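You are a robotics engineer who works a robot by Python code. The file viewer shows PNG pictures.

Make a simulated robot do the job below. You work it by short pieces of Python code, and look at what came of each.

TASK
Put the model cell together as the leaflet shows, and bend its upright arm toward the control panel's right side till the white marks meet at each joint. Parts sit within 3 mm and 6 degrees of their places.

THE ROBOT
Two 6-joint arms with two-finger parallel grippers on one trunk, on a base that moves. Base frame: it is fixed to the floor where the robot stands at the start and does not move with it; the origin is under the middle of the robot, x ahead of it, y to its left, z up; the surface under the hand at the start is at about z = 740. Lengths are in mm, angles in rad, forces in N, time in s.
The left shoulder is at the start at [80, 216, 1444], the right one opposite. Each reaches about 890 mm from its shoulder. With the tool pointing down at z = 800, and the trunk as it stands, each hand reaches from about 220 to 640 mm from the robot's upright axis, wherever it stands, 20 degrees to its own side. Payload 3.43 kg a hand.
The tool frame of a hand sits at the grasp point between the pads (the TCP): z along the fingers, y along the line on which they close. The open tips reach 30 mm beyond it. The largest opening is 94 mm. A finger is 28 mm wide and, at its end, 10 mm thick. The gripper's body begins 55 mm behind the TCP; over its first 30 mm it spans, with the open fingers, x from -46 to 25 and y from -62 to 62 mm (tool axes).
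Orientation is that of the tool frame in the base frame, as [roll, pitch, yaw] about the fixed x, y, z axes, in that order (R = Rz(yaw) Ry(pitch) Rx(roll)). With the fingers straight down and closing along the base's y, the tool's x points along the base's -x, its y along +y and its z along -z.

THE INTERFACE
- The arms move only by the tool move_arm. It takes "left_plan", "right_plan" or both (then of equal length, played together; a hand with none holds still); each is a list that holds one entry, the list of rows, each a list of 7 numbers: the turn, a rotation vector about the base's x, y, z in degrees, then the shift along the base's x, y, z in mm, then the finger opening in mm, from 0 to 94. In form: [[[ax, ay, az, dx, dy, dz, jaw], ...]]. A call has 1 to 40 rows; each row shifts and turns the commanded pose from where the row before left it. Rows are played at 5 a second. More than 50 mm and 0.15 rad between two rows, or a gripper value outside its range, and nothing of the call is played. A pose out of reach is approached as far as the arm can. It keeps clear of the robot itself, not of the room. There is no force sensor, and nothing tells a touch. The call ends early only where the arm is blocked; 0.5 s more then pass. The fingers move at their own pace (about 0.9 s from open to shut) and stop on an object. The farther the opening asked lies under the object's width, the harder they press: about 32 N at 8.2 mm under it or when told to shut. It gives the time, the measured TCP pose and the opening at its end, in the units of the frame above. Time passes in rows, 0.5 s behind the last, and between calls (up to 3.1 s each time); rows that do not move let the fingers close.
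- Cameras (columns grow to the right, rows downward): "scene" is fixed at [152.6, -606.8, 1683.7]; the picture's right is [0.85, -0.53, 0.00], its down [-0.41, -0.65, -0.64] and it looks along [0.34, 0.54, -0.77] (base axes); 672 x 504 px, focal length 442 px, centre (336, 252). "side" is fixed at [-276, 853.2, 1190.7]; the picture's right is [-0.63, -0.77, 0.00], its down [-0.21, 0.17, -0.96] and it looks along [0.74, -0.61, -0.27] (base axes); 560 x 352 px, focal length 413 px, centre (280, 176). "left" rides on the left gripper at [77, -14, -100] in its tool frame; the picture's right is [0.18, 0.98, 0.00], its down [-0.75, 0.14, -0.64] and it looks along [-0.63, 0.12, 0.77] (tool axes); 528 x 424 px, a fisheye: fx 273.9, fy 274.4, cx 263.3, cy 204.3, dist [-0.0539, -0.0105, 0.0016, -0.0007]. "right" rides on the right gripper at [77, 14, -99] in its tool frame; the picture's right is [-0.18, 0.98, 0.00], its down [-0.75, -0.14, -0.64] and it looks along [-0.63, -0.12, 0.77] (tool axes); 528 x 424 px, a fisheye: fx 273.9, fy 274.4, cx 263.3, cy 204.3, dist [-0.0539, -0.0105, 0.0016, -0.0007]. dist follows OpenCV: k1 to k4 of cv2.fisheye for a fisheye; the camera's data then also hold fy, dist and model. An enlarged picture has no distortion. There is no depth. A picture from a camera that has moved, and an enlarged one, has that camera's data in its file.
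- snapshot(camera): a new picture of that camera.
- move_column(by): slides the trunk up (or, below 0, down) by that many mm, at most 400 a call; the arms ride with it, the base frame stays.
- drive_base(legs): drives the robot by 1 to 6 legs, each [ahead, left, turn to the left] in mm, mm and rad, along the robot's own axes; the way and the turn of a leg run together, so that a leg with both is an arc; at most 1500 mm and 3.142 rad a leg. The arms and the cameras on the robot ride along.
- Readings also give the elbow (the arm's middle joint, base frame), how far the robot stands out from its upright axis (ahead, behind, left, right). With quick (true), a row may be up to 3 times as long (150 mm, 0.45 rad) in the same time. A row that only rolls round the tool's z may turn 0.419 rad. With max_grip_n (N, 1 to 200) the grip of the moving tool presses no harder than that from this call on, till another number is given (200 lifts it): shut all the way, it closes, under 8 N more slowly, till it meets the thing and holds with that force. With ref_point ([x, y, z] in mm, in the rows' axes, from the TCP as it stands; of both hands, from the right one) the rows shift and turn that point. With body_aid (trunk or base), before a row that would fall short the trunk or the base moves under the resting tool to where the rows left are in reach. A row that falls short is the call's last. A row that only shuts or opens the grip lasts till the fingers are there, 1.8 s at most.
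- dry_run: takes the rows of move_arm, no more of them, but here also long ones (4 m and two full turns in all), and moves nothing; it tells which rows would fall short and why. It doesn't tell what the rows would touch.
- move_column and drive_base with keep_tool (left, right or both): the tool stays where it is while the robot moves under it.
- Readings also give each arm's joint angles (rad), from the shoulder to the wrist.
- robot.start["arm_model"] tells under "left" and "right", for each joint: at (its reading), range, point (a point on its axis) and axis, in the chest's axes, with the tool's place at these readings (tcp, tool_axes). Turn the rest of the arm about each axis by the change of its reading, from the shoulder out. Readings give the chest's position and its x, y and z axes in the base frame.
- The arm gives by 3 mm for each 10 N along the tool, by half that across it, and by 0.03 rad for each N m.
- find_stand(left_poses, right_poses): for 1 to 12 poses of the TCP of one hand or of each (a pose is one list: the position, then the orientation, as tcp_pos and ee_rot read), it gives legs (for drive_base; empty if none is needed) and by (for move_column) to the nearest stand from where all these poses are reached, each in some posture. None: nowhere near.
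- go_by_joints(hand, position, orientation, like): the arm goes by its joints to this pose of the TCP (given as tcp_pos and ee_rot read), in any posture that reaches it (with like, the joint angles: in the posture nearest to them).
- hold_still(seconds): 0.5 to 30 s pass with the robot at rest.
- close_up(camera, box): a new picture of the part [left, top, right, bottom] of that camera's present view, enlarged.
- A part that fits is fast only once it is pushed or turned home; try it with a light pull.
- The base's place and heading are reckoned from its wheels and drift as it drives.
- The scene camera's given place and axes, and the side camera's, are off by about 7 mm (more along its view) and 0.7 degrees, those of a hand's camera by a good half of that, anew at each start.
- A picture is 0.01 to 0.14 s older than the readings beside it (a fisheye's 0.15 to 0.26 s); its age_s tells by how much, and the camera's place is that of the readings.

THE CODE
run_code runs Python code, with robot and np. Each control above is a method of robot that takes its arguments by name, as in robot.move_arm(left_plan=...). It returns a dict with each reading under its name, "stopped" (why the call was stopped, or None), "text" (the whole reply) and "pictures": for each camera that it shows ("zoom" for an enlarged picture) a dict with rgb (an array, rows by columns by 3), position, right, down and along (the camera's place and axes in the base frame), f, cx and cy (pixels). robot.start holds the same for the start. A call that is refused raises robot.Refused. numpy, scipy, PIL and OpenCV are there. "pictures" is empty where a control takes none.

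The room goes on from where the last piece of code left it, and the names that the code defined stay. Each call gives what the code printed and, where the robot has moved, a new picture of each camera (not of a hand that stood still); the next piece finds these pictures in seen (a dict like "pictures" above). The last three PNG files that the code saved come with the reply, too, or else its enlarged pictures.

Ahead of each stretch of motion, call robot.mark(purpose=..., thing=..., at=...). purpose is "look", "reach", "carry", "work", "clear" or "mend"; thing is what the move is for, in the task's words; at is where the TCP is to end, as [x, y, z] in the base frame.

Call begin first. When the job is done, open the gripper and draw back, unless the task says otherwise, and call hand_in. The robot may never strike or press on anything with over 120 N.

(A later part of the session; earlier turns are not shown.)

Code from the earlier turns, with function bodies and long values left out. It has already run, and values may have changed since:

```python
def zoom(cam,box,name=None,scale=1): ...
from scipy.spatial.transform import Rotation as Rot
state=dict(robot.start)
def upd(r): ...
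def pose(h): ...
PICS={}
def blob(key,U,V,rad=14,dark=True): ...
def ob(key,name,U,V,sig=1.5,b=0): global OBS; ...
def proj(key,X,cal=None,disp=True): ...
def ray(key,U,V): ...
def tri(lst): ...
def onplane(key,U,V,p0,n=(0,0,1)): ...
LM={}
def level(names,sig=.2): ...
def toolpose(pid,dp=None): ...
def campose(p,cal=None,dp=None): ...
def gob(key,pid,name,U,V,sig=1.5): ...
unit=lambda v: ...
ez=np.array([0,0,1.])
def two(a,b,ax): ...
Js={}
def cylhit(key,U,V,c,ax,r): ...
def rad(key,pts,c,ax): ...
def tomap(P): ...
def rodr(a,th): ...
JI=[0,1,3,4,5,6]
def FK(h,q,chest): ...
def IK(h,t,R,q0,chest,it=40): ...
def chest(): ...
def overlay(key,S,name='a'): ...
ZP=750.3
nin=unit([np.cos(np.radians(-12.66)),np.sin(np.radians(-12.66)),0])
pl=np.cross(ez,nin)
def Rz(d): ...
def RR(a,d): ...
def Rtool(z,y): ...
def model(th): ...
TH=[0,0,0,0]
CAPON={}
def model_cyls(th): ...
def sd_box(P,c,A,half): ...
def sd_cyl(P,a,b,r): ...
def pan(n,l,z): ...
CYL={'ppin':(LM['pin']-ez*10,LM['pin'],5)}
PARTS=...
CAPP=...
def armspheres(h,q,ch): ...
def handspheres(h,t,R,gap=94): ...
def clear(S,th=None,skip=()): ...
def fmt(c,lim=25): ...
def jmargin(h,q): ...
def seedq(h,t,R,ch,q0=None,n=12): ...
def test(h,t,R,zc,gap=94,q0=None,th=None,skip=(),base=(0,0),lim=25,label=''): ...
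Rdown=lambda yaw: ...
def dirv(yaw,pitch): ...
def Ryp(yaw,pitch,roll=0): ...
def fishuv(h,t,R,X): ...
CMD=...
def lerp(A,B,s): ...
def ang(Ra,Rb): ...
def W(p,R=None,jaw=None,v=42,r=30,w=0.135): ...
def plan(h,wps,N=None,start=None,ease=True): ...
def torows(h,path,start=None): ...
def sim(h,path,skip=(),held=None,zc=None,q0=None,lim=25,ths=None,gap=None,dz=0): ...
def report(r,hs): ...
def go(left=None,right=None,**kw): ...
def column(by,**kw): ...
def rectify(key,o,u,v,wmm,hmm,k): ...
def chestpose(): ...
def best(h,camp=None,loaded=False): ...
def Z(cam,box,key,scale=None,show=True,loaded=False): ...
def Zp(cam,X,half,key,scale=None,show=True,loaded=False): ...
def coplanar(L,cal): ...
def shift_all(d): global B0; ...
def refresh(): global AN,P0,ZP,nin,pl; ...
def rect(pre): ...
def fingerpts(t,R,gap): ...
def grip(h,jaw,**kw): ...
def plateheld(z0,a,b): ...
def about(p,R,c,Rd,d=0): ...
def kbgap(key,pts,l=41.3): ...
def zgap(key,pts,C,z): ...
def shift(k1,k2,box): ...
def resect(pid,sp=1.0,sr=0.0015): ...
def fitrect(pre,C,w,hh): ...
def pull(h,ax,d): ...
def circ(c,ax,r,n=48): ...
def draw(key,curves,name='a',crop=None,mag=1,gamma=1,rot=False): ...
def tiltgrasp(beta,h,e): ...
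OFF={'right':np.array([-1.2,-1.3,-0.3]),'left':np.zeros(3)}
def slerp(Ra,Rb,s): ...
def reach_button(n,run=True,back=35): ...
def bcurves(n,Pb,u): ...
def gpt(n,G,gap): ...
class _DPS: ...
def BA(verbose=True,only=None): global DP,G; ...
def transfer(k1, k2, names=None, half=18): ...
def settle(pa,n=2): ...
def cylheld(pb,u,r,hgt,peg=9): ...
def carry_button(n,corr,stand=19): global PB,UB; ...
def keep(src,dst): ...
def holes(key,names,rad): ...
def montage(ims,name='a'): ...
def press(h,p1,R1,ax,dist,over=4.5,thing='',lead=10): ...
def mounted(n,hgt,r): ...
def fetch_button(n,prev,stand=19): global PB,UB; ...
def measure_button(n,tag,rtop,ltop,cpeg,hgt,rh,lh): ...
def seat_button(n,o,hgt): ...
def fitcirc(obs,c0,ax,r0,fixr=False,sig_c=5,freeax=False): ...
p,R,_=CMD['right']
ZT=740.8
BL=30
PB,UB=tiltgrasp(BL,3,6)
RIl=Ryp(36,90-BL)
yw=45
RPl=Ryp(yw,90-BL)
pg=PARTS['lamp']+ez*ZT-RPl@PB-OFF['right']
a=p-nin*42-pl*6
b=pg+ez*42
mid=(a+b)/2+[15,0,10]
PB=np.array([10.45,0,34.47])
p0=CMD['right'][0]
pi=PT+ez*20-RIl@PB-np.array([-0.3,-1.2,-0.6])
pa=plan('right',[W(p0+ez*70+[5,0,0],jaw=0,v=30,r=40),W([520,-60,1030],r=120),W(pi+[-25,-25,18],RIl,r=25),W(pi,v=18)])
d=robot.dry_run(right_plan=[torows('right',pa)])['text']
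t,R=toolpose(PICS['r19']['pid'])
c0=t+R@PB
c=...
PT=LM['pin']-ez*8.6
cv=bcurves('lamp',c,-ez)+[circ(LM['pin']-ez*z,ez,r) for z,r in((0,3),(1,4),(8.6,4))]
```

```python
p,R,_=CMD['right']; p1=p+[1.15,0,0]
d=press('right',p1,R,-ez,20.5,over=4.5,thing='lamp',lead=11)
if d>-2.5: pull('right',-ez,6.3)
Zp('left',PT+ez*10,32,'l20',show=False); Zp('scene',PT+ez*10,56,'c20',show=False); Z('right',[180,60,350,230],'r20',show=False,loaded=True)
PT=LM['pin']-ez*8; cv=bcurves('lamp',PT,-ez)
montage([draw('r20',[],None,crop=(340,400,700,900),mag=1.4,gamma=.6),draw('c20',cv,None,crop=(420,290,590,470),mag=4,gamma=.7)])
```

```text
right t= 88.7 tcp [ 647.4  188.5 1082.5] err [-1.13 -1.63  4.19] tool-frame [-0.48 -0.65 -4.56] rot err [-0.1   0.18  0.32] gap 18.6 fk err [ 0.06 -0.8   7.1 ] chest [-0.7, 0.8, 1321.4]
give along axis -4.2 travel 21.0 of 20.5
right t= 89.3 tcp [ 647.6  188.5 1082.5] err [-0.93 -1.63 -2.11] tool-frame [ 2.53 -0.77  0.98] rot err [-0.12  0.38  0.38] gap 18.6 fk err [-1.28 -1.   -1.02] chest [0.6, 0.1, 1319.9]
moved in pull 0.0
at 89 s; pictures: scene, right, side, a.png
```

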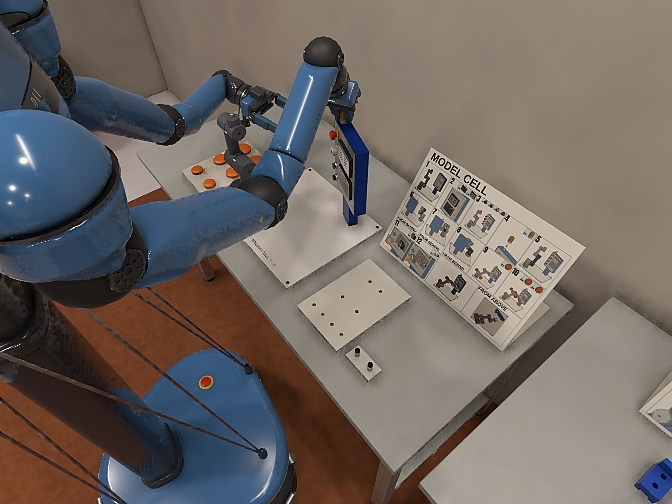

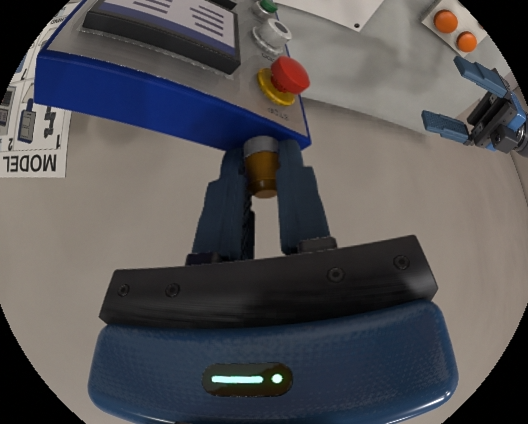

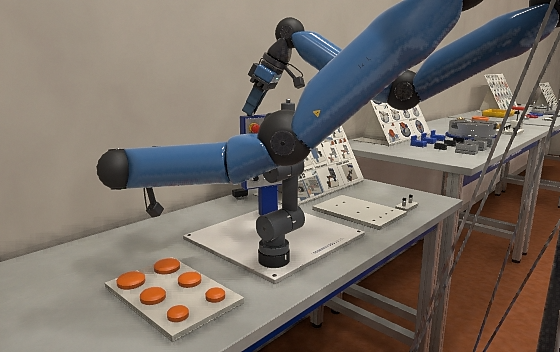

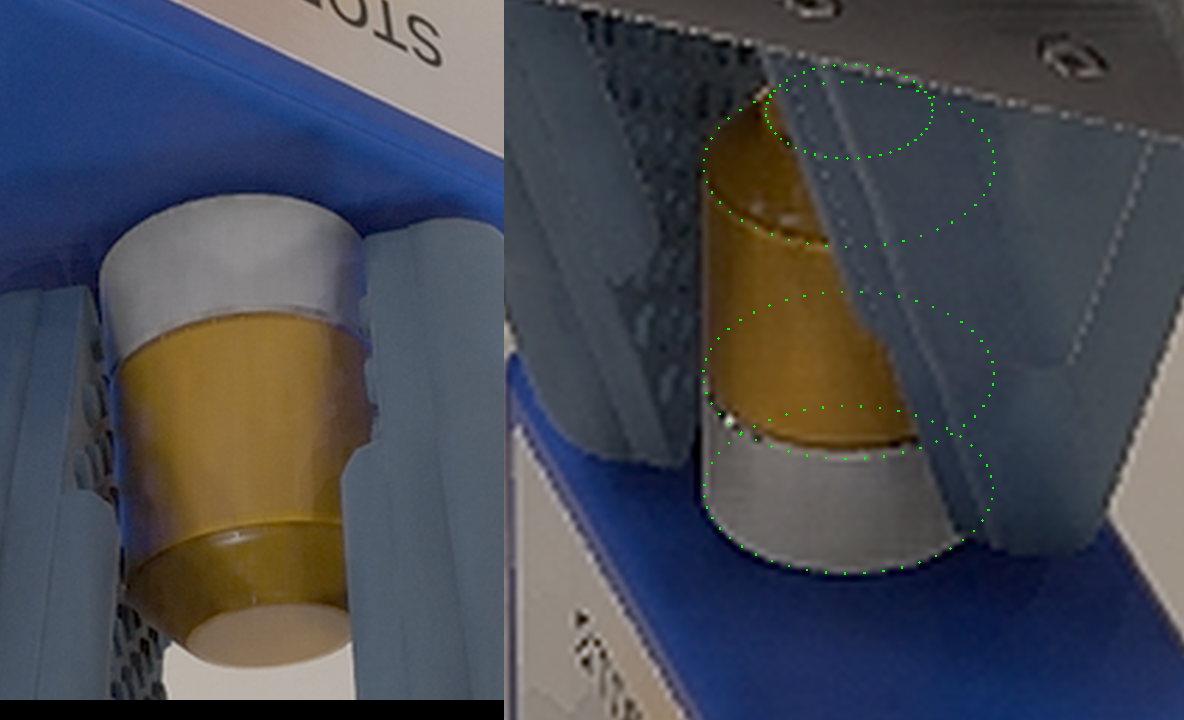

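```python
CYL['mlamp']=(PT,PT+ez*29.5,10); CYL.pop('ppin',None)
ex=unit((LM['scr_FL']+LM['scr_FR']-LM['scr_NL']-LM['scr_NR'])*[1,1,0]); ey=np.cross(ez,ex); AP=np.stack([ex,ey,ez],1); print('plate angle',np.degrees(np.arctan2(ex[1],ex[0])))
for n,a,b in[('sh',('s_base',378,250),('c_arm2',513,471)),('el',('s_panel',439,523),('c_arm2',445,148)),('wr',('s_panel',442,137),('c_lg',291,581))]:
    L,R_=two(a,b,ey); Js[n]=(L,R_); print(n,L,R_,'x',L@ex,'yL',L@ey,'yR',R_@ey,'len',(L-R_)@ey)
x0=np.mean([Js[n][0]@ex for n in Js])
print('top pin',(lambda P:(P,P@ey))(onplane('c_lg',226,399,x0*ex,ex)))
print('base',[(lambda P:(P,P@ey))(onplane('s_base',*q,x0*ex,ex)) for q in[(481.5,592),(481,395)]])
for k,a,b,P in[('c_arm2',(385,300),(503,280),[406,265,900]),('s_panel',(440,320),(547,320),[400,310,1015]),('s_panel',(539,650),(660,650),[406,265,900]),('c_lg',(180,470),(297,455),[404,273,1095])]:
    print('tube y', onplane(k,(a[0]+b[0])/2,(a[1]+b[1])/2,x0*ex,ex)@ey)
for rr in(0,1):
  for n,r,l in[('sh',29.5,[('s_base',639,122),('s_base',693,176),('c_arm2',352,369)]),('el',25,[('s_panel',602,432),('s_panel',594,549),('c_arm2',310,45)]),('wr',20,[('s_panel',608,141),('s_panel',577,162)])]:
    for q in l:
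        P=cylhit(*q,Js[n][0],ey,r+rr); w=P-Js[n][0]; print(rr,n,q,'y',round(P@ey,1),'ang',round(np.degrees(np.arctan2(w@ex,w[2])),1))
Bc=onplane('s_base',481.5,592,x0*ex,ex)
for q,r in[((604,548),36.5),((640,435),35.5)]:
    w=cylhit('s_base',*q,Bc,ez,r)-Bc; print('base mark',np.degrees(np.arctan2(w@ey,w@ex)),w)
Z('left',[0,110,110,330],'l21'); Zp('scene',Js['sh'][0]-ez*40,45,'c21');
```

```text
plate angle 7.355420695730561
sh [393.55 347.35 839.86] [406.95 243.57 839.86] x 434.78075120368703 yL 294.1064911640152 yR 189.46229915353751 len 104.64419201047768
el [395.64 329.84 964.86] [406.78 243.59 964.86] x 434.6138228655875 yL 276.4756783238878 yR 189.51170514828635 len 86.96397317560147
wr [ 395.99  327.67 1069.85] [ 405.24  256.04 1069.85] x 434.6850861535364 yL 274.2813922804976 yR 202.05749907951625 len 72.22389320098135
top pin (array([ 403.18,  272.04, 1115.28]), np.float64(218.18336972165173))
base [(array([397.34, 317.3 , 750.65]), np.float64(263.81552197046665)), (array([397.35, 317.2 , 797.17]), np.float64(263.71652088976685))]
tube y 211.3718137875221
tube y 254.76472545834474
tube y 210.52195822063064
tube y 219.0729437786921
0 sh ('s_base', 639, 122) y 238.7 ang -50.4
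0 sh ('s_base', 693, 176) y 228.3 ang -79.7
0 sh ('c_arm2', 352, 369) y 239.5 ang -50.3
0 el ('s_panel', 602, 432) y 227.6 ang -38.4
0 el ('s_panel', 594, 549) y 238.5 ang -115.2
0 el ('c_arm2', 310, 45) y 229.1 ang -39.5
0 wr ('s_panel', 608, 141) y 230.5 ang -100.5
0 wr ('s_panel', 577, 162) y 241.2 ang -114.6
1 sh ('s_base', 639, 122) y 239.6 ang -50.7
1 sh ('s_base', 693, 176) y 229.4 ang -79.0
1 sh ('c_arm2', 352, 369) y 238.4 ang -49.3
1 el ('s_panel', 602, 432) y 228.8 ang -39.8
1 el ('s_panel', 594, 549) y 240.0 ang -112.9
1 el ('c_arm2', 310, 45) y 228.0 ang -38.9
1 wr ('s_panel', 608, 141) y 231.7 ang -99.4
1 wr ('s_panel', 577, 162) y 242.6 ang -112.6
base mark 179.26714268641925 [-36.26  -4.21  23.12]
base mark -153.12070167045871 [-29.35 -19.97  41.87]
at 89 s; pictures: l21.png, c21.png
```

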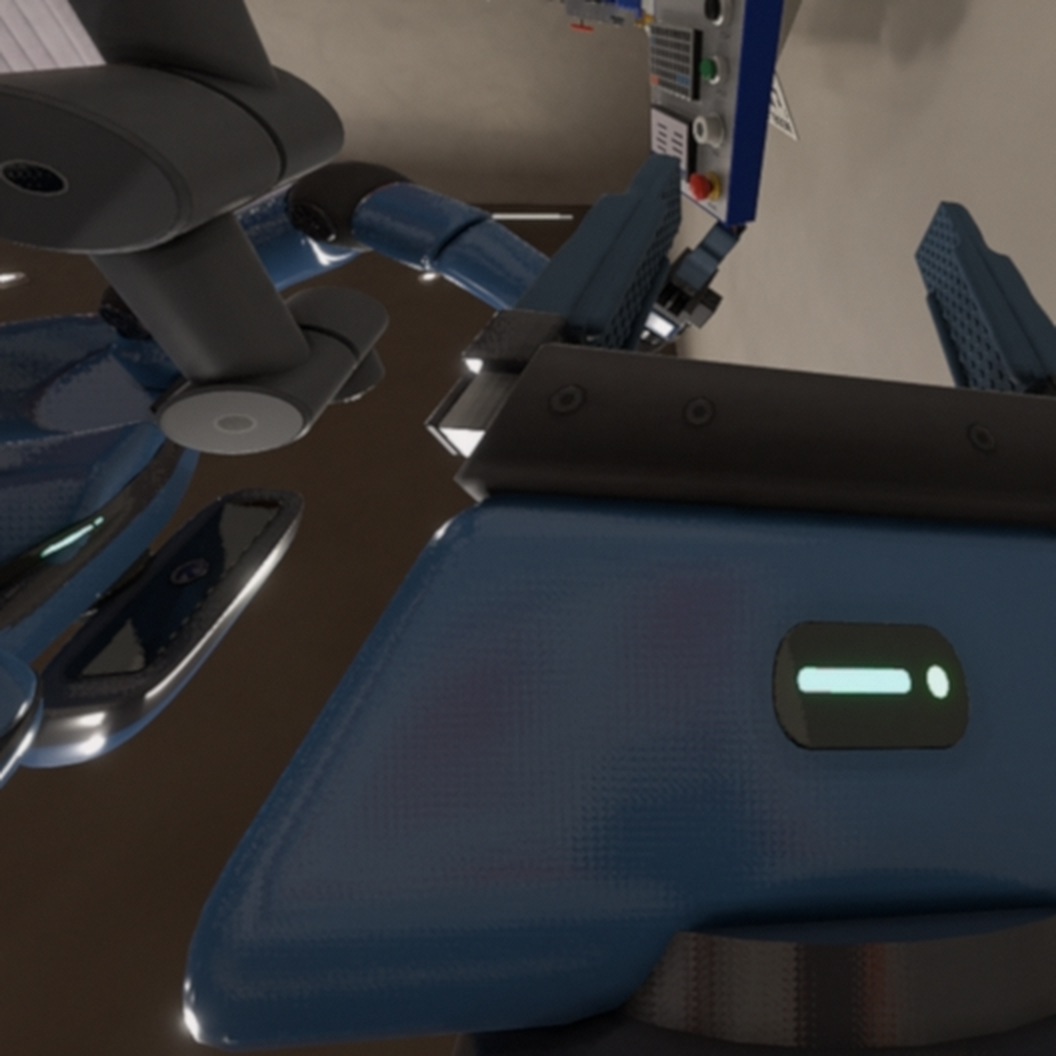

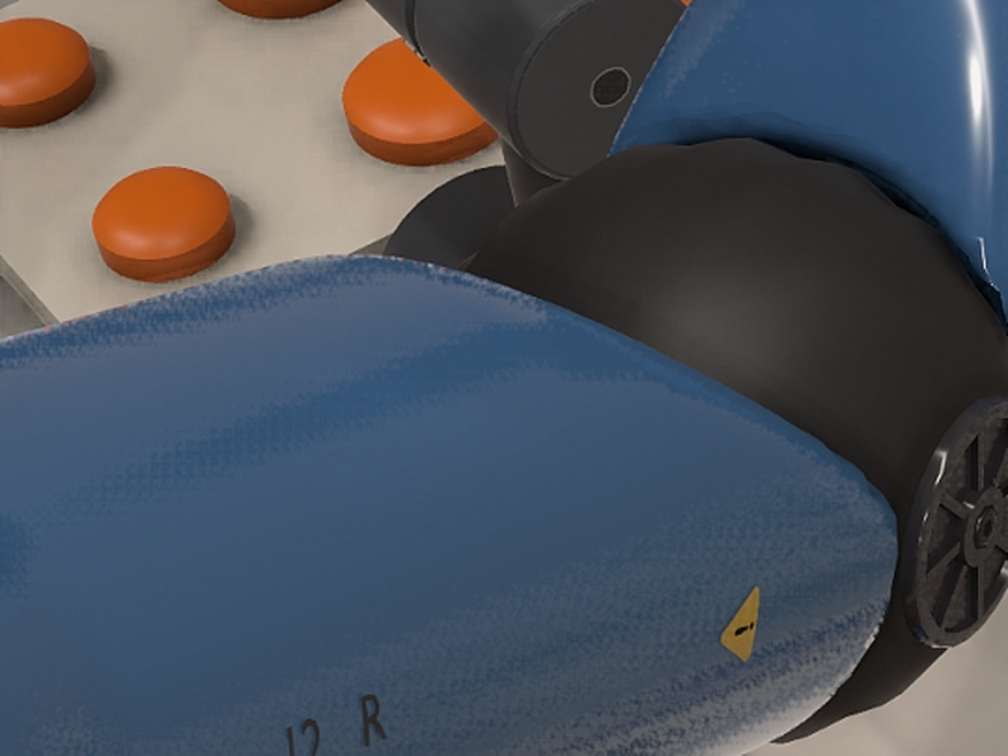

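```python
B0=np.array([397.35,317.25,0]); yb=263.8; MZ=dict(sh=839.86,L1=125.0,L2=105.0)
YS=dict(shL=294.1,shR=189.46,elL=276.48,elR=189.5,wrL=274.28,wrR=202.06,upper=211,fore=254.8,stub=218.6)
def model_cyls(th):
    m=model(th); a=m['a']; Y=lambda n: a*(YS[n]-yb); c=lambda n: a*(11.5 if CAPON.get(n) else 0)*(1 if n[-1]=='L' else -1)
    return {'base':(B0+ez*748,B0+ez*798,36),'neck':(B0+ez*796,m['S'],26),'sh':(m['S']+Y('shR')+c('shR'),m['S']+Y('shL')+c('shL'),29.5),'upper':(m['S']+Y('upper'),m['E']+Y('upper'),17.7),
     'el':(m['E']+Y('elR')+c('elR'),m['E']+Y('elL')+c('elL'),25),'fore':(m['E']+Y('fore'),m['W']+Y('fore'),14.8),'wr':(m['W']+Y('wrR')+c('wrR'),m['W']+Y('wrL')+c('wrL'),20),
     'stub':(m['W']+Y('stub'),m['W']+Y('stub')+m['u3']*37,15.3),'mpin':(m['W']+Y('stub'),m['W']+Y('stub')+m['u3']*46,5)}
TF=[-45,29.4,74.8,-14.2]
def foregrasp(th,back=16):
    m=model(th); R=Rtool(m['a'],np.cross(m['a'],-m['u2'])); return m['E']+m['u2']*55+m['a']*(YS['fore']-yb-back),R
def wristgrasp(th,gam=20,depth=20):
    m=model(th); z=m['a']*np.cos(np.radians(gam))+m['u3']*np.sin(np.radians(gam)); R=Rtool(z,np.cross(m['a'],-m['u3']))
    return m['W']+m['a']*(YS['wrR']-yb+depth*.55)+z*(depth*.45-30),R
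def arc(fn,th0,th1,n,jaw=0,off=0):
    s=np.linspace(0,1,n+1)[1:]; s=.5*(s+(1-np.cos(np.pi*s))/2); ths=[list(np.array(th0)+(np.array(th1)-np.array(th0))*x) for x in s]
    return [(fn(t)[0]-off,fn(t)[1],jaw) for t in ths],ths
OFF['right']=np.array([-0.4,-1.1,0.])
p,R,_=CMD['right']; pg,Rg=foregrasp([0,0,0,0])
pa=plan('right',[W(p+ez*25-R[:,2]*25,jaw=34,v=25,r=20),W([530,120,1095],slerp(R,Rg,.5),jaw=52,r=70),W(pg-ey*85,Rg,r=30),W(pg-OFF['right'],v=20)])
q=sim('right',pa[1:],lim=25); print(robot.dry_run(right_plan=[torows('right',pa)])['text'])
T1=[0,TF[1],0,0]; T2=[0,TF[1],TF[2],0]; T3=[0]+TF[1:]
for fn,t0,t1,n,g in[(foregrasp,[0,0,0,0],T1,10,30),(foregrasp,T1,T2,14,30),(wristgrasp,T2,T3,5,40),(wristgrasp,T3,TF,12,40)]:
    pb,ths=arc(fn,t0,t1,n); q=sim('right',pb,q0=q,ths=ths,gap=g,lim=30)
    print('  left hand clearance',min(min(v[0] for v in clear(np.r_[handspheres('left',*pose('left')),armspheres('left',state['left_joint angles'],chestpose())],t).values()) for t in ths))
```

```text
right: rows 17 ikerr 0.1 jmargin 0.28 maxdq 0.19 qend [-0.72  0.31  1.48  1.42 -0.99 -1.3 ] | fore:11(finger) el:12(body) mlamp:16(finger) wr:21(body)
every row is in reach
right: rows 10 ikerr 0.1 jmargin 0.94 maxdq 0.06 qend [-0.63  0.54  1.04  1.56 -1.07 -1.04] | fore:0(finger) el:13(body) wr:21(finger)
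  left hand clearance 80.2417443266982
right: rows 14 ikerr 0.1 jmargin 0.40 maxdq 0.08 qend [-0.61  0.77  0.43  1.76 -1.13 -0.16] | fore:0(finger) el:13(body) wr:21(finger) kbm:23(wrist) scm:24(wrist) upper:27(finger)
  left hand clearance 35.05065286169662
right: rows 5 ikerr 0.0 jmargin 0.77 maxdq 0.45 qend [-0.58  0.54  0.81  1.79 -0.8  -0.31] | wr:0(finger) stub:5(finger) mpin:15(finger) fore:22(finger) kbm:28(body) mjog:29(body)
  left hand clearance 37.239303915218095
right: rows 12 ikerr 0.1 jmargin 0.86 maxdq 0.12 qend [-0.88 -0.    1.58  1.6   0.32 -0.03] | wr:0(finger) stub:5(finger) mpin:15(finger) fore:22(finger)
  left hand clearance 43.5466901711909
at 89 s; pictures: scene, side
```

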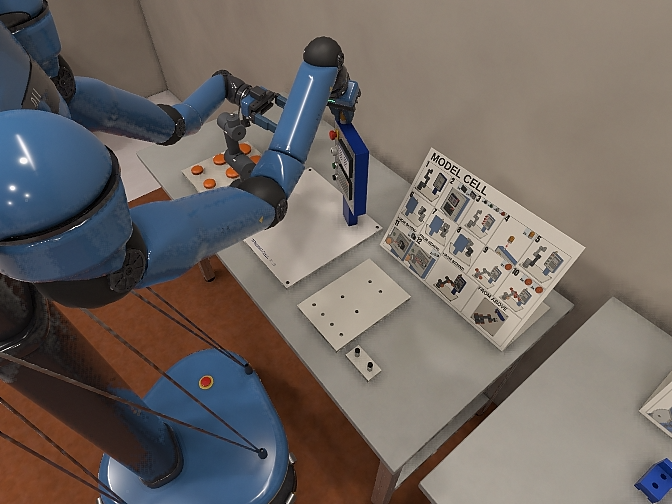

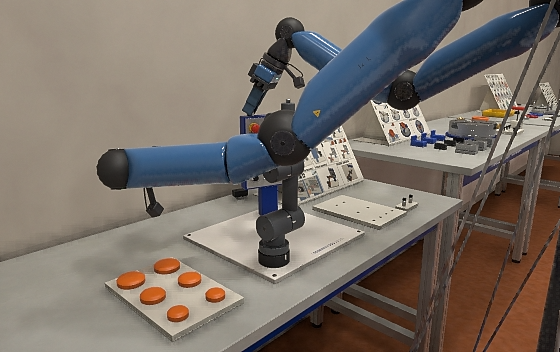

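```python
import time
# fast analytic IK (spherical wrist), robot at (bx,by,heading), chest height zc
GE={}
for h in('left','right'):
    q0_=np.zeros(7); p_,R_,pts,axs=FK(h,q0_,np.zeros(3)); GE[h]=dict(p=p_,R=R_,pts=pts,axs=axs); 
print(GE['left']['pts'].round(1).tolist(),GE['left']['axs'].round(2).tolist(),GE['left']['R'].round(2).tolist())
def aIK(h,t,R,rb):
    Rb=Rz(np.degrees(rb[2])); t=Rb.T@(t-np.array([rb[0],rb[1],rb[3]])); R=Rb.T@R; g=GE[h]; sh=g['pts'][1]
    w=t-R[:,2]*205-sh; yaw=np.arctan2(w[1],w[0]); hh=np.hypot(w[0],w[1]); D=np.linalg.norm(w)
    u=g['pts'][2]-sh; v=g['pts'][4]-g['pts'][2]; L1=np.linalg.norm(u); L2=np.linalg.norm(v); a1=np.arctan2(u[0],-u[2]); a2=np.arctan2(v[0],-v[2])
    c=(D*D-L1*L1-L2*L2)/(2*L1*L2)
    if abs(c)>1: return None
    e=np.arccos(c); t1=np.arctan2(hh,-w[2])-np.arctan2(L2*np.sin(e),L1+L2*np.cos(e)); q2=t1-a1; q4=t1+e-a2-q2
    Rf=Rz(np.degrees(yaw))@rodr([0,-1,0],q2+q4); M=Rf.T@R@g['R'].T   # = Rz(q5) Ry(-q6) Rz(q7)
    a,b,c_=Rot.from_matrix(M).as_euler('ZYZ'); out=[]; sg=np.sign(g['axs'][:,2])
    for (a_,b_,c2) in((a,b,c_),(a+np.pi,-b,c_+np.pi)):
        wr=lambda x:(x+np.pi)%(2*np.pi)-np.pi
        out.append(np.array([yaw*sg[0],q2,0,q4,wr(a_)*sg[3],-b_,wr(c2)*sg[5]]))
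    return out
for h in('left','right'): print(aIK(h,*pose(h),[0,0,0,1320]),state[h+'_joint angles'])
```

```text
[[79.6, 215.6, 102.1], [79.6, 215.6, 0.2], [116.7, 215.6, -362.2], [79.6, 215.6, -463.8], [79.7, 215.7, -679.8], [79.8, 215.6, -749.8]] [[-0.0, -0.0, 1.0], [-0.0, -1.0, -0.0], [-0.0, -1.0, -0.0], [-0.0, -0.0, 1.0], [-0.0, -1.0, -0.0], [-0.0, -0.0, 1.0]] [[-1.0, -0.0, 0.0], [-0.0, 1.0, 0.0], [-0.0, 0.0, -1.0]]
[array([ 0.77,  0.69,  0.  ,  0.79,  1.33, -1.82, -1.73]), array([ 0.77,  0.69,  0.  ,  0.79, -1.82,  1.82,  1.41])] [0.768, 0.686, 0.0, 0.798, 1.33, -1.82, -1.721]
[array([-0.62,  0.9 ,  0.  ,  1.23,  0.01, -1.61, -0.02]), array([-0.62,  0.9 ,  0.  ,  1.23, -3.13,  1.61,  3.13])] [-0.616, 0.901, 0.0, 1.23, 0.012, -1.614, -0.014]
at 89 s; pictures: none, as the robot has not moved
```

```python
for z in(200,250,300,350,400): print(z,onplane('c0',248,369,z),onplane('c0',262,454,z),'front',onplane('c0',287,450,z),onplane('c0',240,358,z),onplane('c0',195,351,z))
print('table edge plate-x',onplane('c_parts2',0,295,ZT)@ex,onplane('c_parts2',375,755,ZT)@ex,onplane('s_plate',560,703,ZT)@ex, 'far',onplane('s_body',0,591,ZT)@ex,onplane('c_panel',400,252,ZT)@ex)
mF=model(TF); SOCK={n:mF[{'sh':'S','el':'E','wr':'W'}[n[:2]]]+mF['a']*(YS[n]-yb) for n in CAPP}; CR={'sh':28.5,'el':24.5,'wr':20}
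def tiltgrasp(beta,h,e):
    b=np.radians(beta); u=np.array([np.sin(b),0,np.cos(b)]); w=np.array([np.cos(b),0,-np.sin(b)]); s=1 if beta>=0 else -1
    if abs(beta)<3: return np.array([0,0,30.+h]),u
    return np.array([14*s,0,30.])+u*h-w*e*s, u
def Rfrom(u,axis,ydir):
    # tool rotation such that tool-frame u maps to axis, tool y to ydir
    Y=np.array([0,1.,0]); return np.stack([axis,ydir,np.cross(axis,ydir)],1)@np.stack([u,Y,np.cross(u,Y)],1).T
def jm2(h,q): return min(jmargin(h,q),q[1]+.2)
def armclear(h,q,rb,th,skip=()):
    S=armspheres(h,q,np.zeros(3)); S[:,:3]=S[:,:3]@Rz(np.degrees(rb[2])).T+[rb[0],rb[1],rb[3]]; return min(v[0] for v in clear(S,th,skip).values())
ORDER=['shL','shR','elL','elR','wrL','wrR']
CAND={}
t0=time.time()
for n in ORDER:
    CAPON.clear(); CAPON.update({m:True for m in ORDER if m[:2]!=n[:2] and ORDER.index(m)<ORDER.index(n)})
    ax=mF['a']*(-1 if n[-1]=='L' else 1); CAND[n]=[]
    for beta in(0,15,-15,25,-25,35,-35,45,-45,55,-55):
        pb,u=tiltgrasp(beta,1.5,3)
        for psi in range(0,360,15):
            R=Rfrom(u,ax,RR(ax,psi)@mF['d']); t=SOCK[n]-R@pb; cl=99
            for s in(0,30):
                S=handspheres('left',t-ax*s,R,2*CR[n[:2]]+10); c1=clear(S[S[:,4]>0],TF); c2=clear(S[S[:,4]==0],TF,skip=(n[:2],))
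                cl=min(cl,min(v[0] for v in c1.values()),min(v[0] for v in c2.values())+7)
            if cl>10: CAND[n].append((beta,psi,t,R,ax,cl))
    print(n,len(CAND[n]))
CAPON.clear(); print(time.time()-t0)
def bestcap(n,rb,h='left',top=1):
    out=[]
    for beta,psi,t,R,ax,cl in sorted(CAND[n],key=lambda c:abs(c[0])):
        if len(out)>=top and abs(beta)>abs(out[0][0]) and top==1: break
        qs=aIK(h,t,R,rb); qp=aIK(h,t-ax*30,R,rb)
        if qs is None or qp is None: continue
        for q,q2 in zip(qs,qp):
            if q[5]<-.3 and min(jm2(h,q),jm2(h,q2))>.12 and q[3]>.3 and q2[3]>.3:
                ac=armclear(h,q,rb,TF)
                if ac>20: out.append((beta,psi,round(cl),round(ac),q[JI].round(2).tolist()))
        if len(out)>=top and top==1: break
    return out
for rb in[(0,0,0,1320),(0,0,0,1420),(0,0,0,1500),(0,0,0,1230)]:
    print(rb,[(n,[o[:2] for o in bestcap(n,rb)]) for n in ORDER])
```

```text
200 [226.43 153.86 200.  ] [ 148.25 -134.33  200.  ] front [ 221.54 -164.58  200.  ] [218.74 208.57 200.  ] [ 87.37 321.19 200.  ]
250 [224.1  128.08 250.  ] [ 148.56 -150.39  250.  ] front [ 219.38 -179.62  250.  ] [216.67 180.94 250.  ] [ 89.73 289.76 250.  ]
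300 [221.76 102.3  300.  ] [ 148.86 -166.45  300.  ] front [ 217.21 -194.65  300.  ] [214.59 153.31 300.  ] [ 92.09 258.33 300.  ]
350 [219.43  76.52 350.  ] [ 149.17 -182.5   350.  ] front [ 215.04 -209.69  350.  ] [212.52 125.68 350.  ] [ 94.45 226.9  350.  ]
400 [217.1   50.73 400.  ] [ 149.48 -198.56  400.  ] front [ 212.87 -224.72  400.  ] [210.45  98.05 400.  ] [ 96.81 195.47 400.  ]
table edge plate-x 295.6139811247008 296.3749909457293 294.24676775734025 far 910.9413760719989 911.2516212535397
shL 92
shR 183
elL 243
elR 252
wrL 181
wrR 217
20.276679039001465
(0, 0, 0, 1320) [('shL', []), ('shR', []), ('elL', []), ('elR', []), ('wrL', []), ('wrR', [(0, 30)])]
(0, 0, 0, 1420) [('shL', []), ('shR', []), ('elL', []), ('elR', []), ('wrL', [(45, 225)]), ('wrR', [(0, 30)])]
(0, 0, 0, 1500) [('shL', []), ('shR', [(15, 30)]), ('elL', [(55, 240)]), ('elR', [(15, 195)]), ('wrL', [(55, 195)]), ('wrR', [(0, 30)])]
(0, 0, 0, 1230) [('shL', []), ('shR', []), ('elL', []), ('elR', []), ('wrL', []), ('wrR', [(0, 30)])]
at 89 s; pictures: none, as the robot has not moved
```

```python
def okq(h,t,R,rb,mj6=.3):
    qs=aIK(h,t,R,rb)
    if qs is None: return None
    q=qs[0] if qs[0][5]<0 else qs[1]
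    return q if (q[5]<-mj6 and jm2(h,q)>.12 and q[3]>.3) else None
def capbest(n,rb,h):
    for beta,psi,t,R,ax,cl in sorted(CAND[n],key=lambda c:abs(c[0])):
        q=okq(h,t,R,rb)
        if q is None or okq(h,t-ax*30,R,rb) is None: continue
        pb,u=tiltgrasp(beta,1.5,3); yws=[]
        for yw in range(-180,180,20):
            Rp=Rfrom(u,-ez,Rz(yw)@[0,1,0]); tp=PARTS[n]+ez*ZP-Rp@pb
            if okq(h,tp,Rp,rb) is not None and okq(h,tp+ez*35,Rp,rb) is not None: yws.append(yw); break
        if yws and armclear(h,q,rb,TF)>20: return beta,psi
    return None
t0=time.time()
for hd in(-15,-35):
  for by in(250,400,550):
    for bx in(0,-100):
      c=ex*bx+ey*by
      for zc in(1250,1380):
        rb=(c[0],c[1],np.radians(hd),zc)
        print(hd,by,bx,zc,[(n,capbest(n,rb,'left' if n[-1]=='L' else 'right')) for n in ORDER])
print(time.time()-t0)
```

```text
-15 250 0 1250 [('shL', None), ('shR', (-35, 285)), ('elL', (45, 255)), ('elR', (25, 90)), ('wrL', None), ('wrR', (0, 30))]
-15 250 0 1380 [('shL', (45, 225)), ('shR', None), ('elL', (45, 240)), ('elR', (45, 15)), ('wrL', None), ('wrR', (15, 0))]
-15 250 -100 1250 [('shL', (55, 240)), ('shR', None), ('elL', (35, 270)), ('elR', (35, 0)), ('wrL', (35, 225)), ('wrR', (15, 0))]
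-15 250 -100 1380 [('shL', (35, 210)), ('shR', None), ('elL', (35, 240)), ('elR', None), ('wrL', (45, 210)), ('wrR', None)]
-15 400 0 1250 [('shL', (25, 240)), ('shR', (25, 60)), ('elL', None), ('elR', (15, 0)), ('wrL', None), ('wrR', (15, 0))]
-15 400 0 1380 [('shL', (25, 180)), ('shR', (35, 45)), ('elL', (15, 225)), ('elR', (15, 30)), ('wrL', None), ('wrR', (0, 30))]
-15 400 -100 1250 [('shL', (25, 225)), ('shR', (45, 0)), ('elL', (25, 225)), ('elR', (15, 0)), ('wrL', None), ('wrR', (0, 30))]
-15 400 -100 1380 [('shL', (35, 210)), ('shR', None), ('elL', (35, 195)), ('elR', (45, 0)), ('wrL', (55, 210)), ('wrR', (15, 0))]
-15 550 0 1250 [('shL', (15, 165)), ('shR', (0, 0)), ('elL', (15, 165)), ('elR', (15, 0)), ('wrL', None), ('wrR', (15, 0))]
-15 550 0 1380 [('shL', (25, 210)), ('shR', (15, 0)), ('elL', (25, 195)), ('elR', (0, 0)), ('wrL', (45, 225)), ('wrR', (15, 0))]
-15 550 -100 1250 [('shL', (25, 210)), ('shR', (25, 0)), ('elL', (25, 210)), ('elR', (0, 0)), ('wrL', (45, 240)), ('wrR', (15, 0))]
-15 550 -100 1380 [('shL', (45, 210)), ('shR', None), ('elL', (35, 240)), ('elR', (25, 0)), ('wrL', None), ('wrR', (25, 270))]
-35 250 0 1250 [('shL', None), ('shR', None), ('elL', None), ('elR', (25, 0)), ('wrL', None), ('wrR', (15, 0))]
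-35 250 0 1380 [('shL', None), ('shR', None), ('elL', None), ('elR', None), ('wrL', None), ('wrR', (35, 0))]
-35 250 -100 1250 [('shL', None), ('shR', None), ('elL', (45, 270)), ('elR', None), ('wrL', None), ('wrR', (35, 0))]
-35 250 -100 1380 [('shL', (55, 225)), ('shR', None), ('elL', (45, 255)), ('elR', None), ('wrL', (35, 210)), ('wrR', None)]
-35 400 0 1250 [('shL', None), ('shR', (35, 0)), ('elL', None), ('elR', (15, 0)), ('wrL', None), ('wrR', (0, 30))]
-35 400 0 1380 [('shL', (35, 210)), ('shR', None), ('elL', None), ('elR', (25, 0)), ('wrL', None), ('wrR', (15, 0))]
-35 400 -100 1250 [('shL', (35, 240)), ('shR', None), ('elL', (25, 255)), ('elR', (35, 0)), ('wrL', None), ('wrR', (15, 0))]
-35 400 -100 1380 [('shL', (25, 210)), ('shR', None), ('elL', (25, 225)), ('elR', None), ('wrL', (35, 225)), ('wrR', (35, 0))]
-35 550 0 1250 [('shL', (15, 210)), ('shR', (15, 0)), ('elL', None), ('elR', (0, 0)), ('wrL', None), ('wrR', (15, 0))]
-35 550 0 1380 [('shL', (15, 180)), ('shR', None), ('elL', (15, 165)), ('elR', (15, 0)), ('wrL', None), ('wrR', (25, 270))]
-35 550 -100 1250 [('shL', (15, 210)), ('shR', None), ('elL', (15, 210)), ('elR', (25, 0)), ('wrL', None), ('wrR', (25, 255))]
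-35 550 -100 1380 [('shL', (35, 195)), ('shR', None), ('elL', (25, 210)), ('elR', None), ('wrL', (45, 225)), ('wrR', (45, 285))]
32.37609267234802
at 89 s; pictures: none, as the robot has not moved
```

```python
drop=100; zc=1319.3-drop
p,R,_=CMD['right']; pg,Rg=foregrasp([0,0,0,0]); pre=pg-ey*90-OFF['right']
pa=plan('right',[W(p+ez*25-R[:,2]*25,jaw=34,v=25,r=20),W([540,140,1130],slerp(R,Rg,.5),jaw=52,r=70),W(pre+ez*drop,Rg)])
q=sim('right',pa[1:],lim=40); print(robot.dry_run(right_plan=[torows('right',pa)])['text'])
for dz in(50,100): test('right',pre+ez*(drop-dz),Rg,1319.3-dz,gap=52,q0=q,lim=50); test('left',CMD['left'][0]-ez*dz,CMD['left'][1],1319.3-dz,lim=60)
for fn,t0,t1,n,g in[(foregrasp,[0,0,0,0],T1,10,30),(foregrasp,T1,T2,14,30),(wristgrasp,T2,T3,5,40),(wristgrasp,T3,TF,16,40)]:
    pb,ths=arc(fn,t0,t1,n); q=seedq('right',*fn(t0),np.array([0,0,zc]),q)[0]; q=sim('right',pb,q0=q,ths=ths,gap=g,lim=30,zc=zc)
    print('  left hand clearance',min(min(v[0] for v in clear(np.r_[handspheres('left',CMD['left'][0]-ez*drop,CMD['left'][1]),armspheres('left',state['left_joint angles'],chestpose()-ez*drop)],t).values()) for t in ths))
print([aIK('right',P,Q,[0,0,0,zc])[0][[4,5]].round(2).tolist() for P,Q,j in pb])
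```

```text
right: rows 14 ikerr 0.0 jmargin 0.28 maxdq 0.14 qend [-0.54  0.27  1.87  1.34 -1.22 -0.96] | mlamp:14(finger) stub:33(finger) wr:36(finger) panel:38(finger)
every row is in reach
 e=0.0 jm=0.69 [-0.54  0.27  1.87  1.34 -1.22 -0.96] wr:24(finger) stub:33(finger) mpin:43(finger)
 e=0.0 jm=0.18 [ 0.77  0.69  0.8   1.33 -1.82 -1.72] capshR:58(cam)
 e=0.0 jm=0.69 [-0.54  0.27  1.87  1.34 -1.22 -0.96] el:29(finger) wr:36(finger) upper:50(finger)
 e=0.0 jm=0.18 [ 0.77  0.69  0.8   1.33 -1.82 -1.72] capshR:8(cam) ctray:20(cam) capshL:28(cam) table:31(cam) capelR:47(cam)
right: rows 10 ikerr 0.1 jmargin 0.88 maxdq 0.05 qend [-0.63  0.56  1.33  1.4  -1.1  -0.7 ] | fore:0(finger) el:13(body) wr:21(finger)
  left hand clearance 7.69006414667831
right: rows 14 ikerr 0.1 jmargin 0.91 maxdq 0.09 qend [-0.61  0.62  1.03  1.53 -1.09  0.34] | fore:0(finger) el:13(body) wr:21(finger) kbm:23(wrist) scm:24(wrist) upper:27(finger)
  left hand clearance 7.69006414667831
right: rows 5 ikerr 0.0 jmargin 1.19 maxdq 0.10 qend [-0.58  0.48  1.23  1.43 -0.78  0.2 ] | wr:0(finger) stub:5(finger) mpin:15(finger) fore:22(finger) kbm:28(body) mjog:29(body)
  left hand clearance 7.69006414667831
right: rows 16 ikerr 0.1 jmargin 0.68 maxdq 0.28 qend [-0.88  0.01  1.88 -0.8  -0.45  2.32] | wr:0(finger) stub:5(finger) mpin:15(finger) fore:22(finger)
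  left hand clearance 7.69006414667831
[[1.41, -0.76], [1.37, -0.72], [1.33, -0.68], [1.27, -0.63], [1.2, -0.58], [1.11, -0.52], [0.99, -0.46], [0.84, -0.41], [0.64, -0.36], [0.39, -0.32], [0.1, -0.31], [-0.17, -0.32], [-0.41, -0.34], [-0.58, -0.38], [-0.71, -0.41], [-0.8, -0.45]]
at 89 s; pictures: scene, side
```

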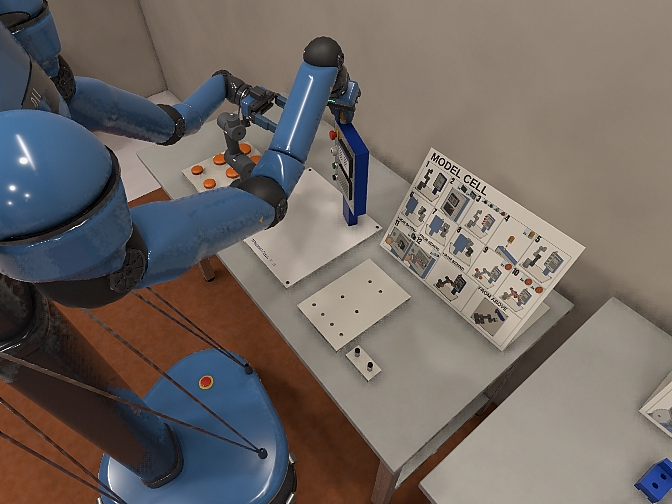

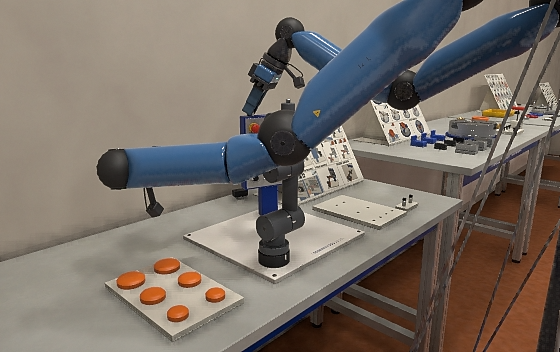

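```python
drop=80
robot.mark(purpose='clear',thing='lamp',at=(p+ez*25-R[:,2]*25).tolist())
grip('right',34)
pa=plan('right',[W(p+ez*25-R[:,2]*25,v=25,r=20),W([540,140,1120],slerp(R,Rg,.5),jaw=52,r=70),W(pre+ez*drop,Rg)])
sim('right',pa[1:],lim=40)
robot.mark(purpose='reach',thing="model arm's forearm",at=pg.tolist())
go(right=pa); column(-drop); upd(robot.hold_still(seconds=0.5))
Z('right',[170,0,370,260],'r22'); Zp('side',model([0,0,0,0])['E']+ez*40,60,'s22'); Zp('scene',model([0,0,0,0])['S']-ez*20,50,'c22');
```

```text
right t= 90.3 tcp [ 650.   189.6 1085. ] err [ 1.47 -0.53  0.39] tool-frame [-0.96 -1.29  0.11] rot err [-0.07  0.49 -0.08] gap 33.5 fk err [-0.12 -1.44 -0.68] chest [0.9, -0.1, 1320.0]
right: rows 14 ikerr 0.0 jmargin 0.28 maxdq 0.14 qend [-0.54  0.25  1.83  1.36 -1.21 -1.02] | mlamp:14(finger) wr:27(finger) stub:32(finger) panel:38(finger)
right t= 93.7 tcp [ 414.   204.1 1099.4] err [ 1.53 -0.2  -0.46] tool-frame [ 0.46 -1.49 -0.39] rot err [-0.33 -0.21  0.22] gap 51.6 fk err [-0.96  0.58 -0.16] chest [0.7, -0.2, 1320.0]
left t= 95.2 tcp [585.9 435.3 876.9] err [0.9 0.3 1.9] tool-frame [-1.89  0.94 -0.24] rot err [ 0.09 -0.    0.  ] gap 93.9 fk err [0.55 0.91 0.5 ] chest [-0.4, -0.6, 1239.5]
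right t= 95.2 tcp [ 413.3  204.6 1021.2] err [0.83 0.3  1.34] tool-frame [-1.34 -0.86  0.2 ] rot err [-0.38 -0.24 -0.01] gap 51.6 fk err [-0.51 -0.33  0.42] chest [-0.4, -0.6, 1239.5]
at 96 s; pictures: scene, right, left, side, r22.png, s22.png, c22.png
```

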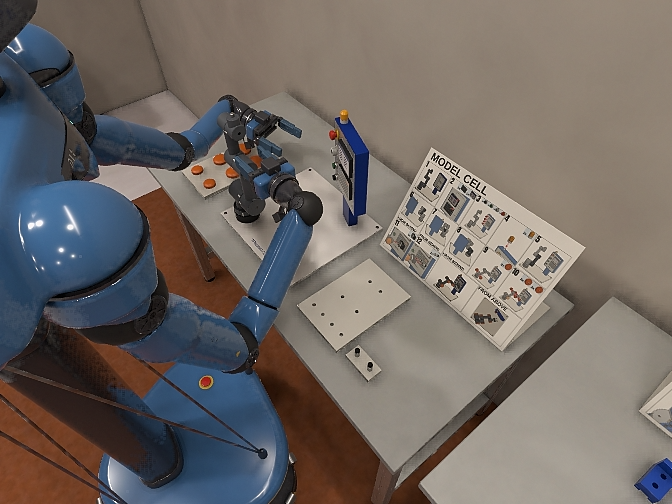

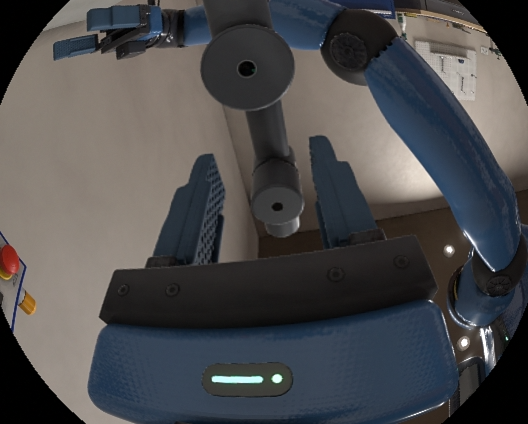

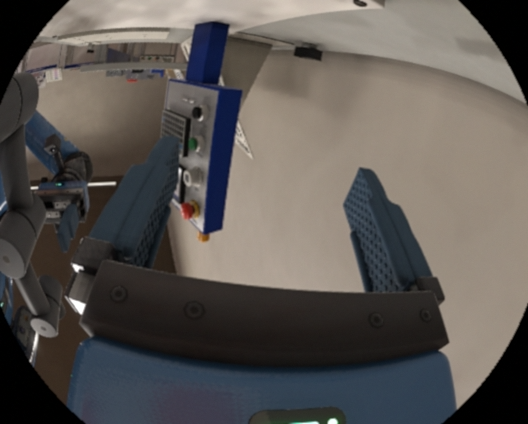

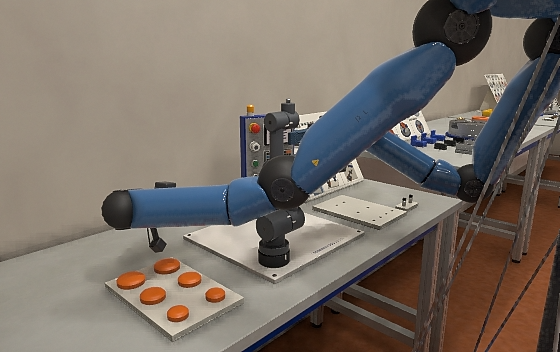

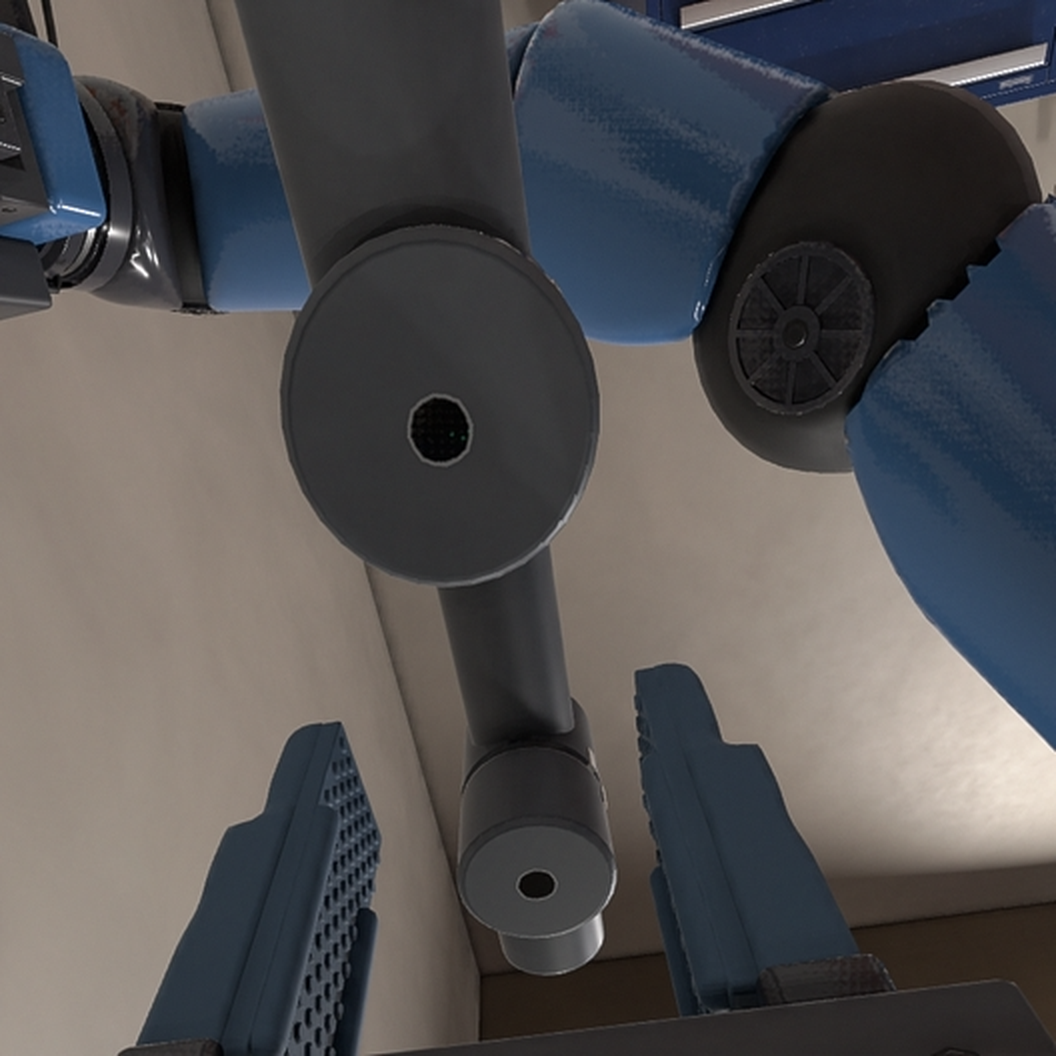

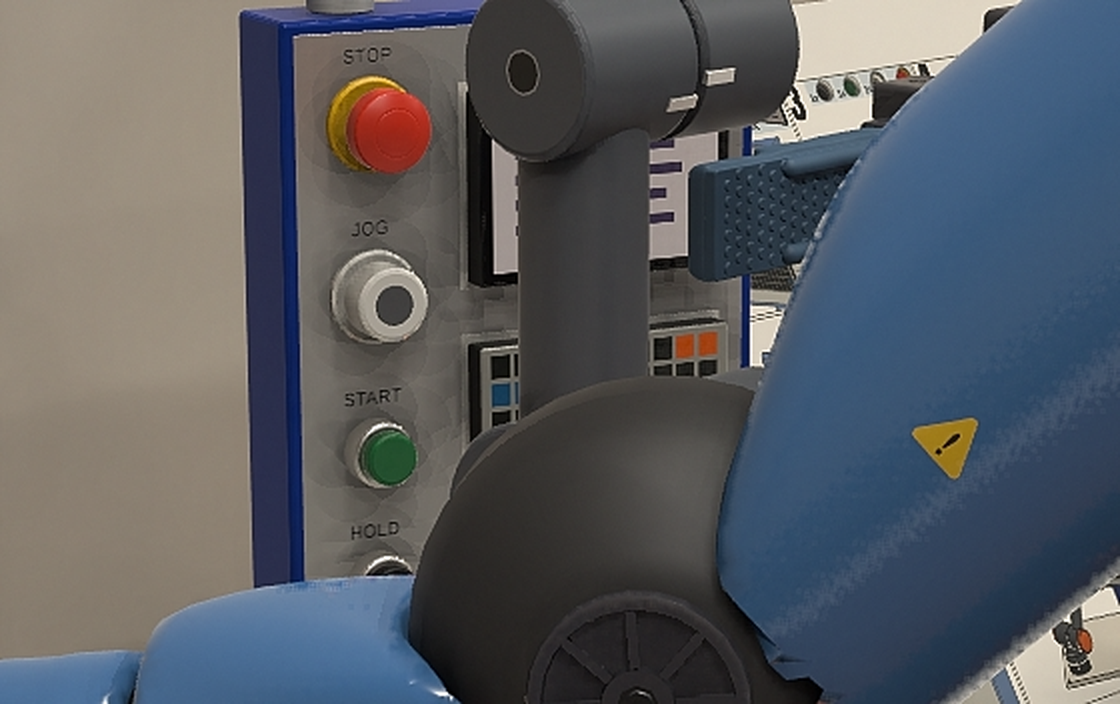

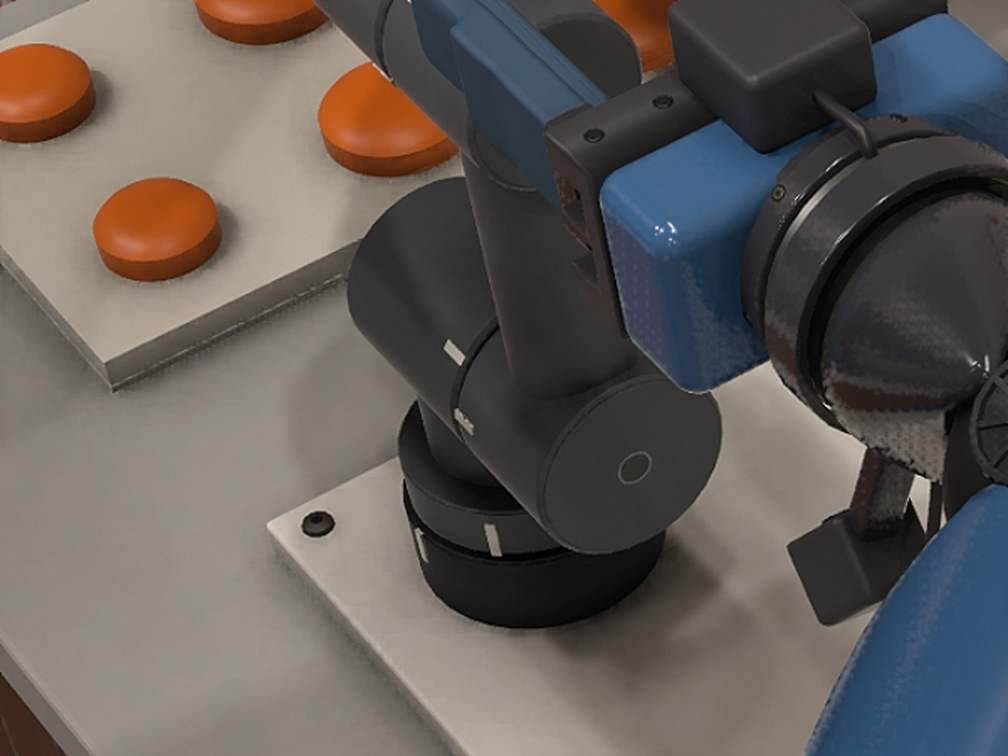

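```python
def sock(n,th): m=model(th); return m[{'sh':'S','el':'E','wr':'W'}[n[:2]]]+m['a']*(YS[n]-yb)
for n,a,b in[('elR',('r22',440,429),('c_arm2',445,148)),('wrR',('r22',536,884),('c_lg',291,581))]:
    X,e=tri([a,b]); print(n,(X-sock(n,TH))@AP,e)
print('scr',proj('c22',LM['scr_NL']))
for q,r in[((493,540),35.5),((420,545),36.5)]:
    w=cylhit('c22',*q,B0,ez,r)-B0; print('base mark',np.degrees(np.arctan2(w@ey,w@ex)),w)
for q in[(455,352),(464,421)]:
    P=cylhit('c22',*q,Js['sh'][0],ey,30); w=P-Js['sh'][0]; print('sh',round(P@ey,1),round(np.degrees(np.arctan2(w@ex,w[2])),1))
for q in[(720,77),(682,103)]:
    P=cylhit('s22',*q,Js['wr'][0],ey,20.5); w=P-Js['wr'][0]; print('wr',round(P@ey,1),round(np.degrees(np.arctan2(w@ex,w[2])),1))
t,R=toolpose(PICS['r22']['pid']); print('off',t-CMD['right'][0],np.degrees(Rot.from_matrix(R@CMD['right'][1].T).as_rotvec()))
C=model_cyls(TH); draw('c22',[circ(B0+ez*z,ez,36) for z in(752,775,797)]+[circ(C['sh'][0],ey,29.5),circ(C['sh'][1],ey,29.5)],'a',crop=(300,150,760,650),mag=1.5,gamma=.7)
```

```text
elR [-0.53 -0.38  0.32] [0.27 0.27]
wrR [-0.33  0.03 -0.01] [0.31 0.31]
scr [[317.31 523.46]]
base mark -134.9905539773215 [-21.68 -28.11 789.25]
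base mark 176.92301658305416 [-36.4   -2.72 773.13]
sh 238.9 -49.3
sh 227.6 -77.8
wr 231.1 -100.0
wr 242.2 -114.2
off [-0.6   0.11  0.07] [-0.31 -0.19  0.01]
at 96 s; pictures: a.png
```

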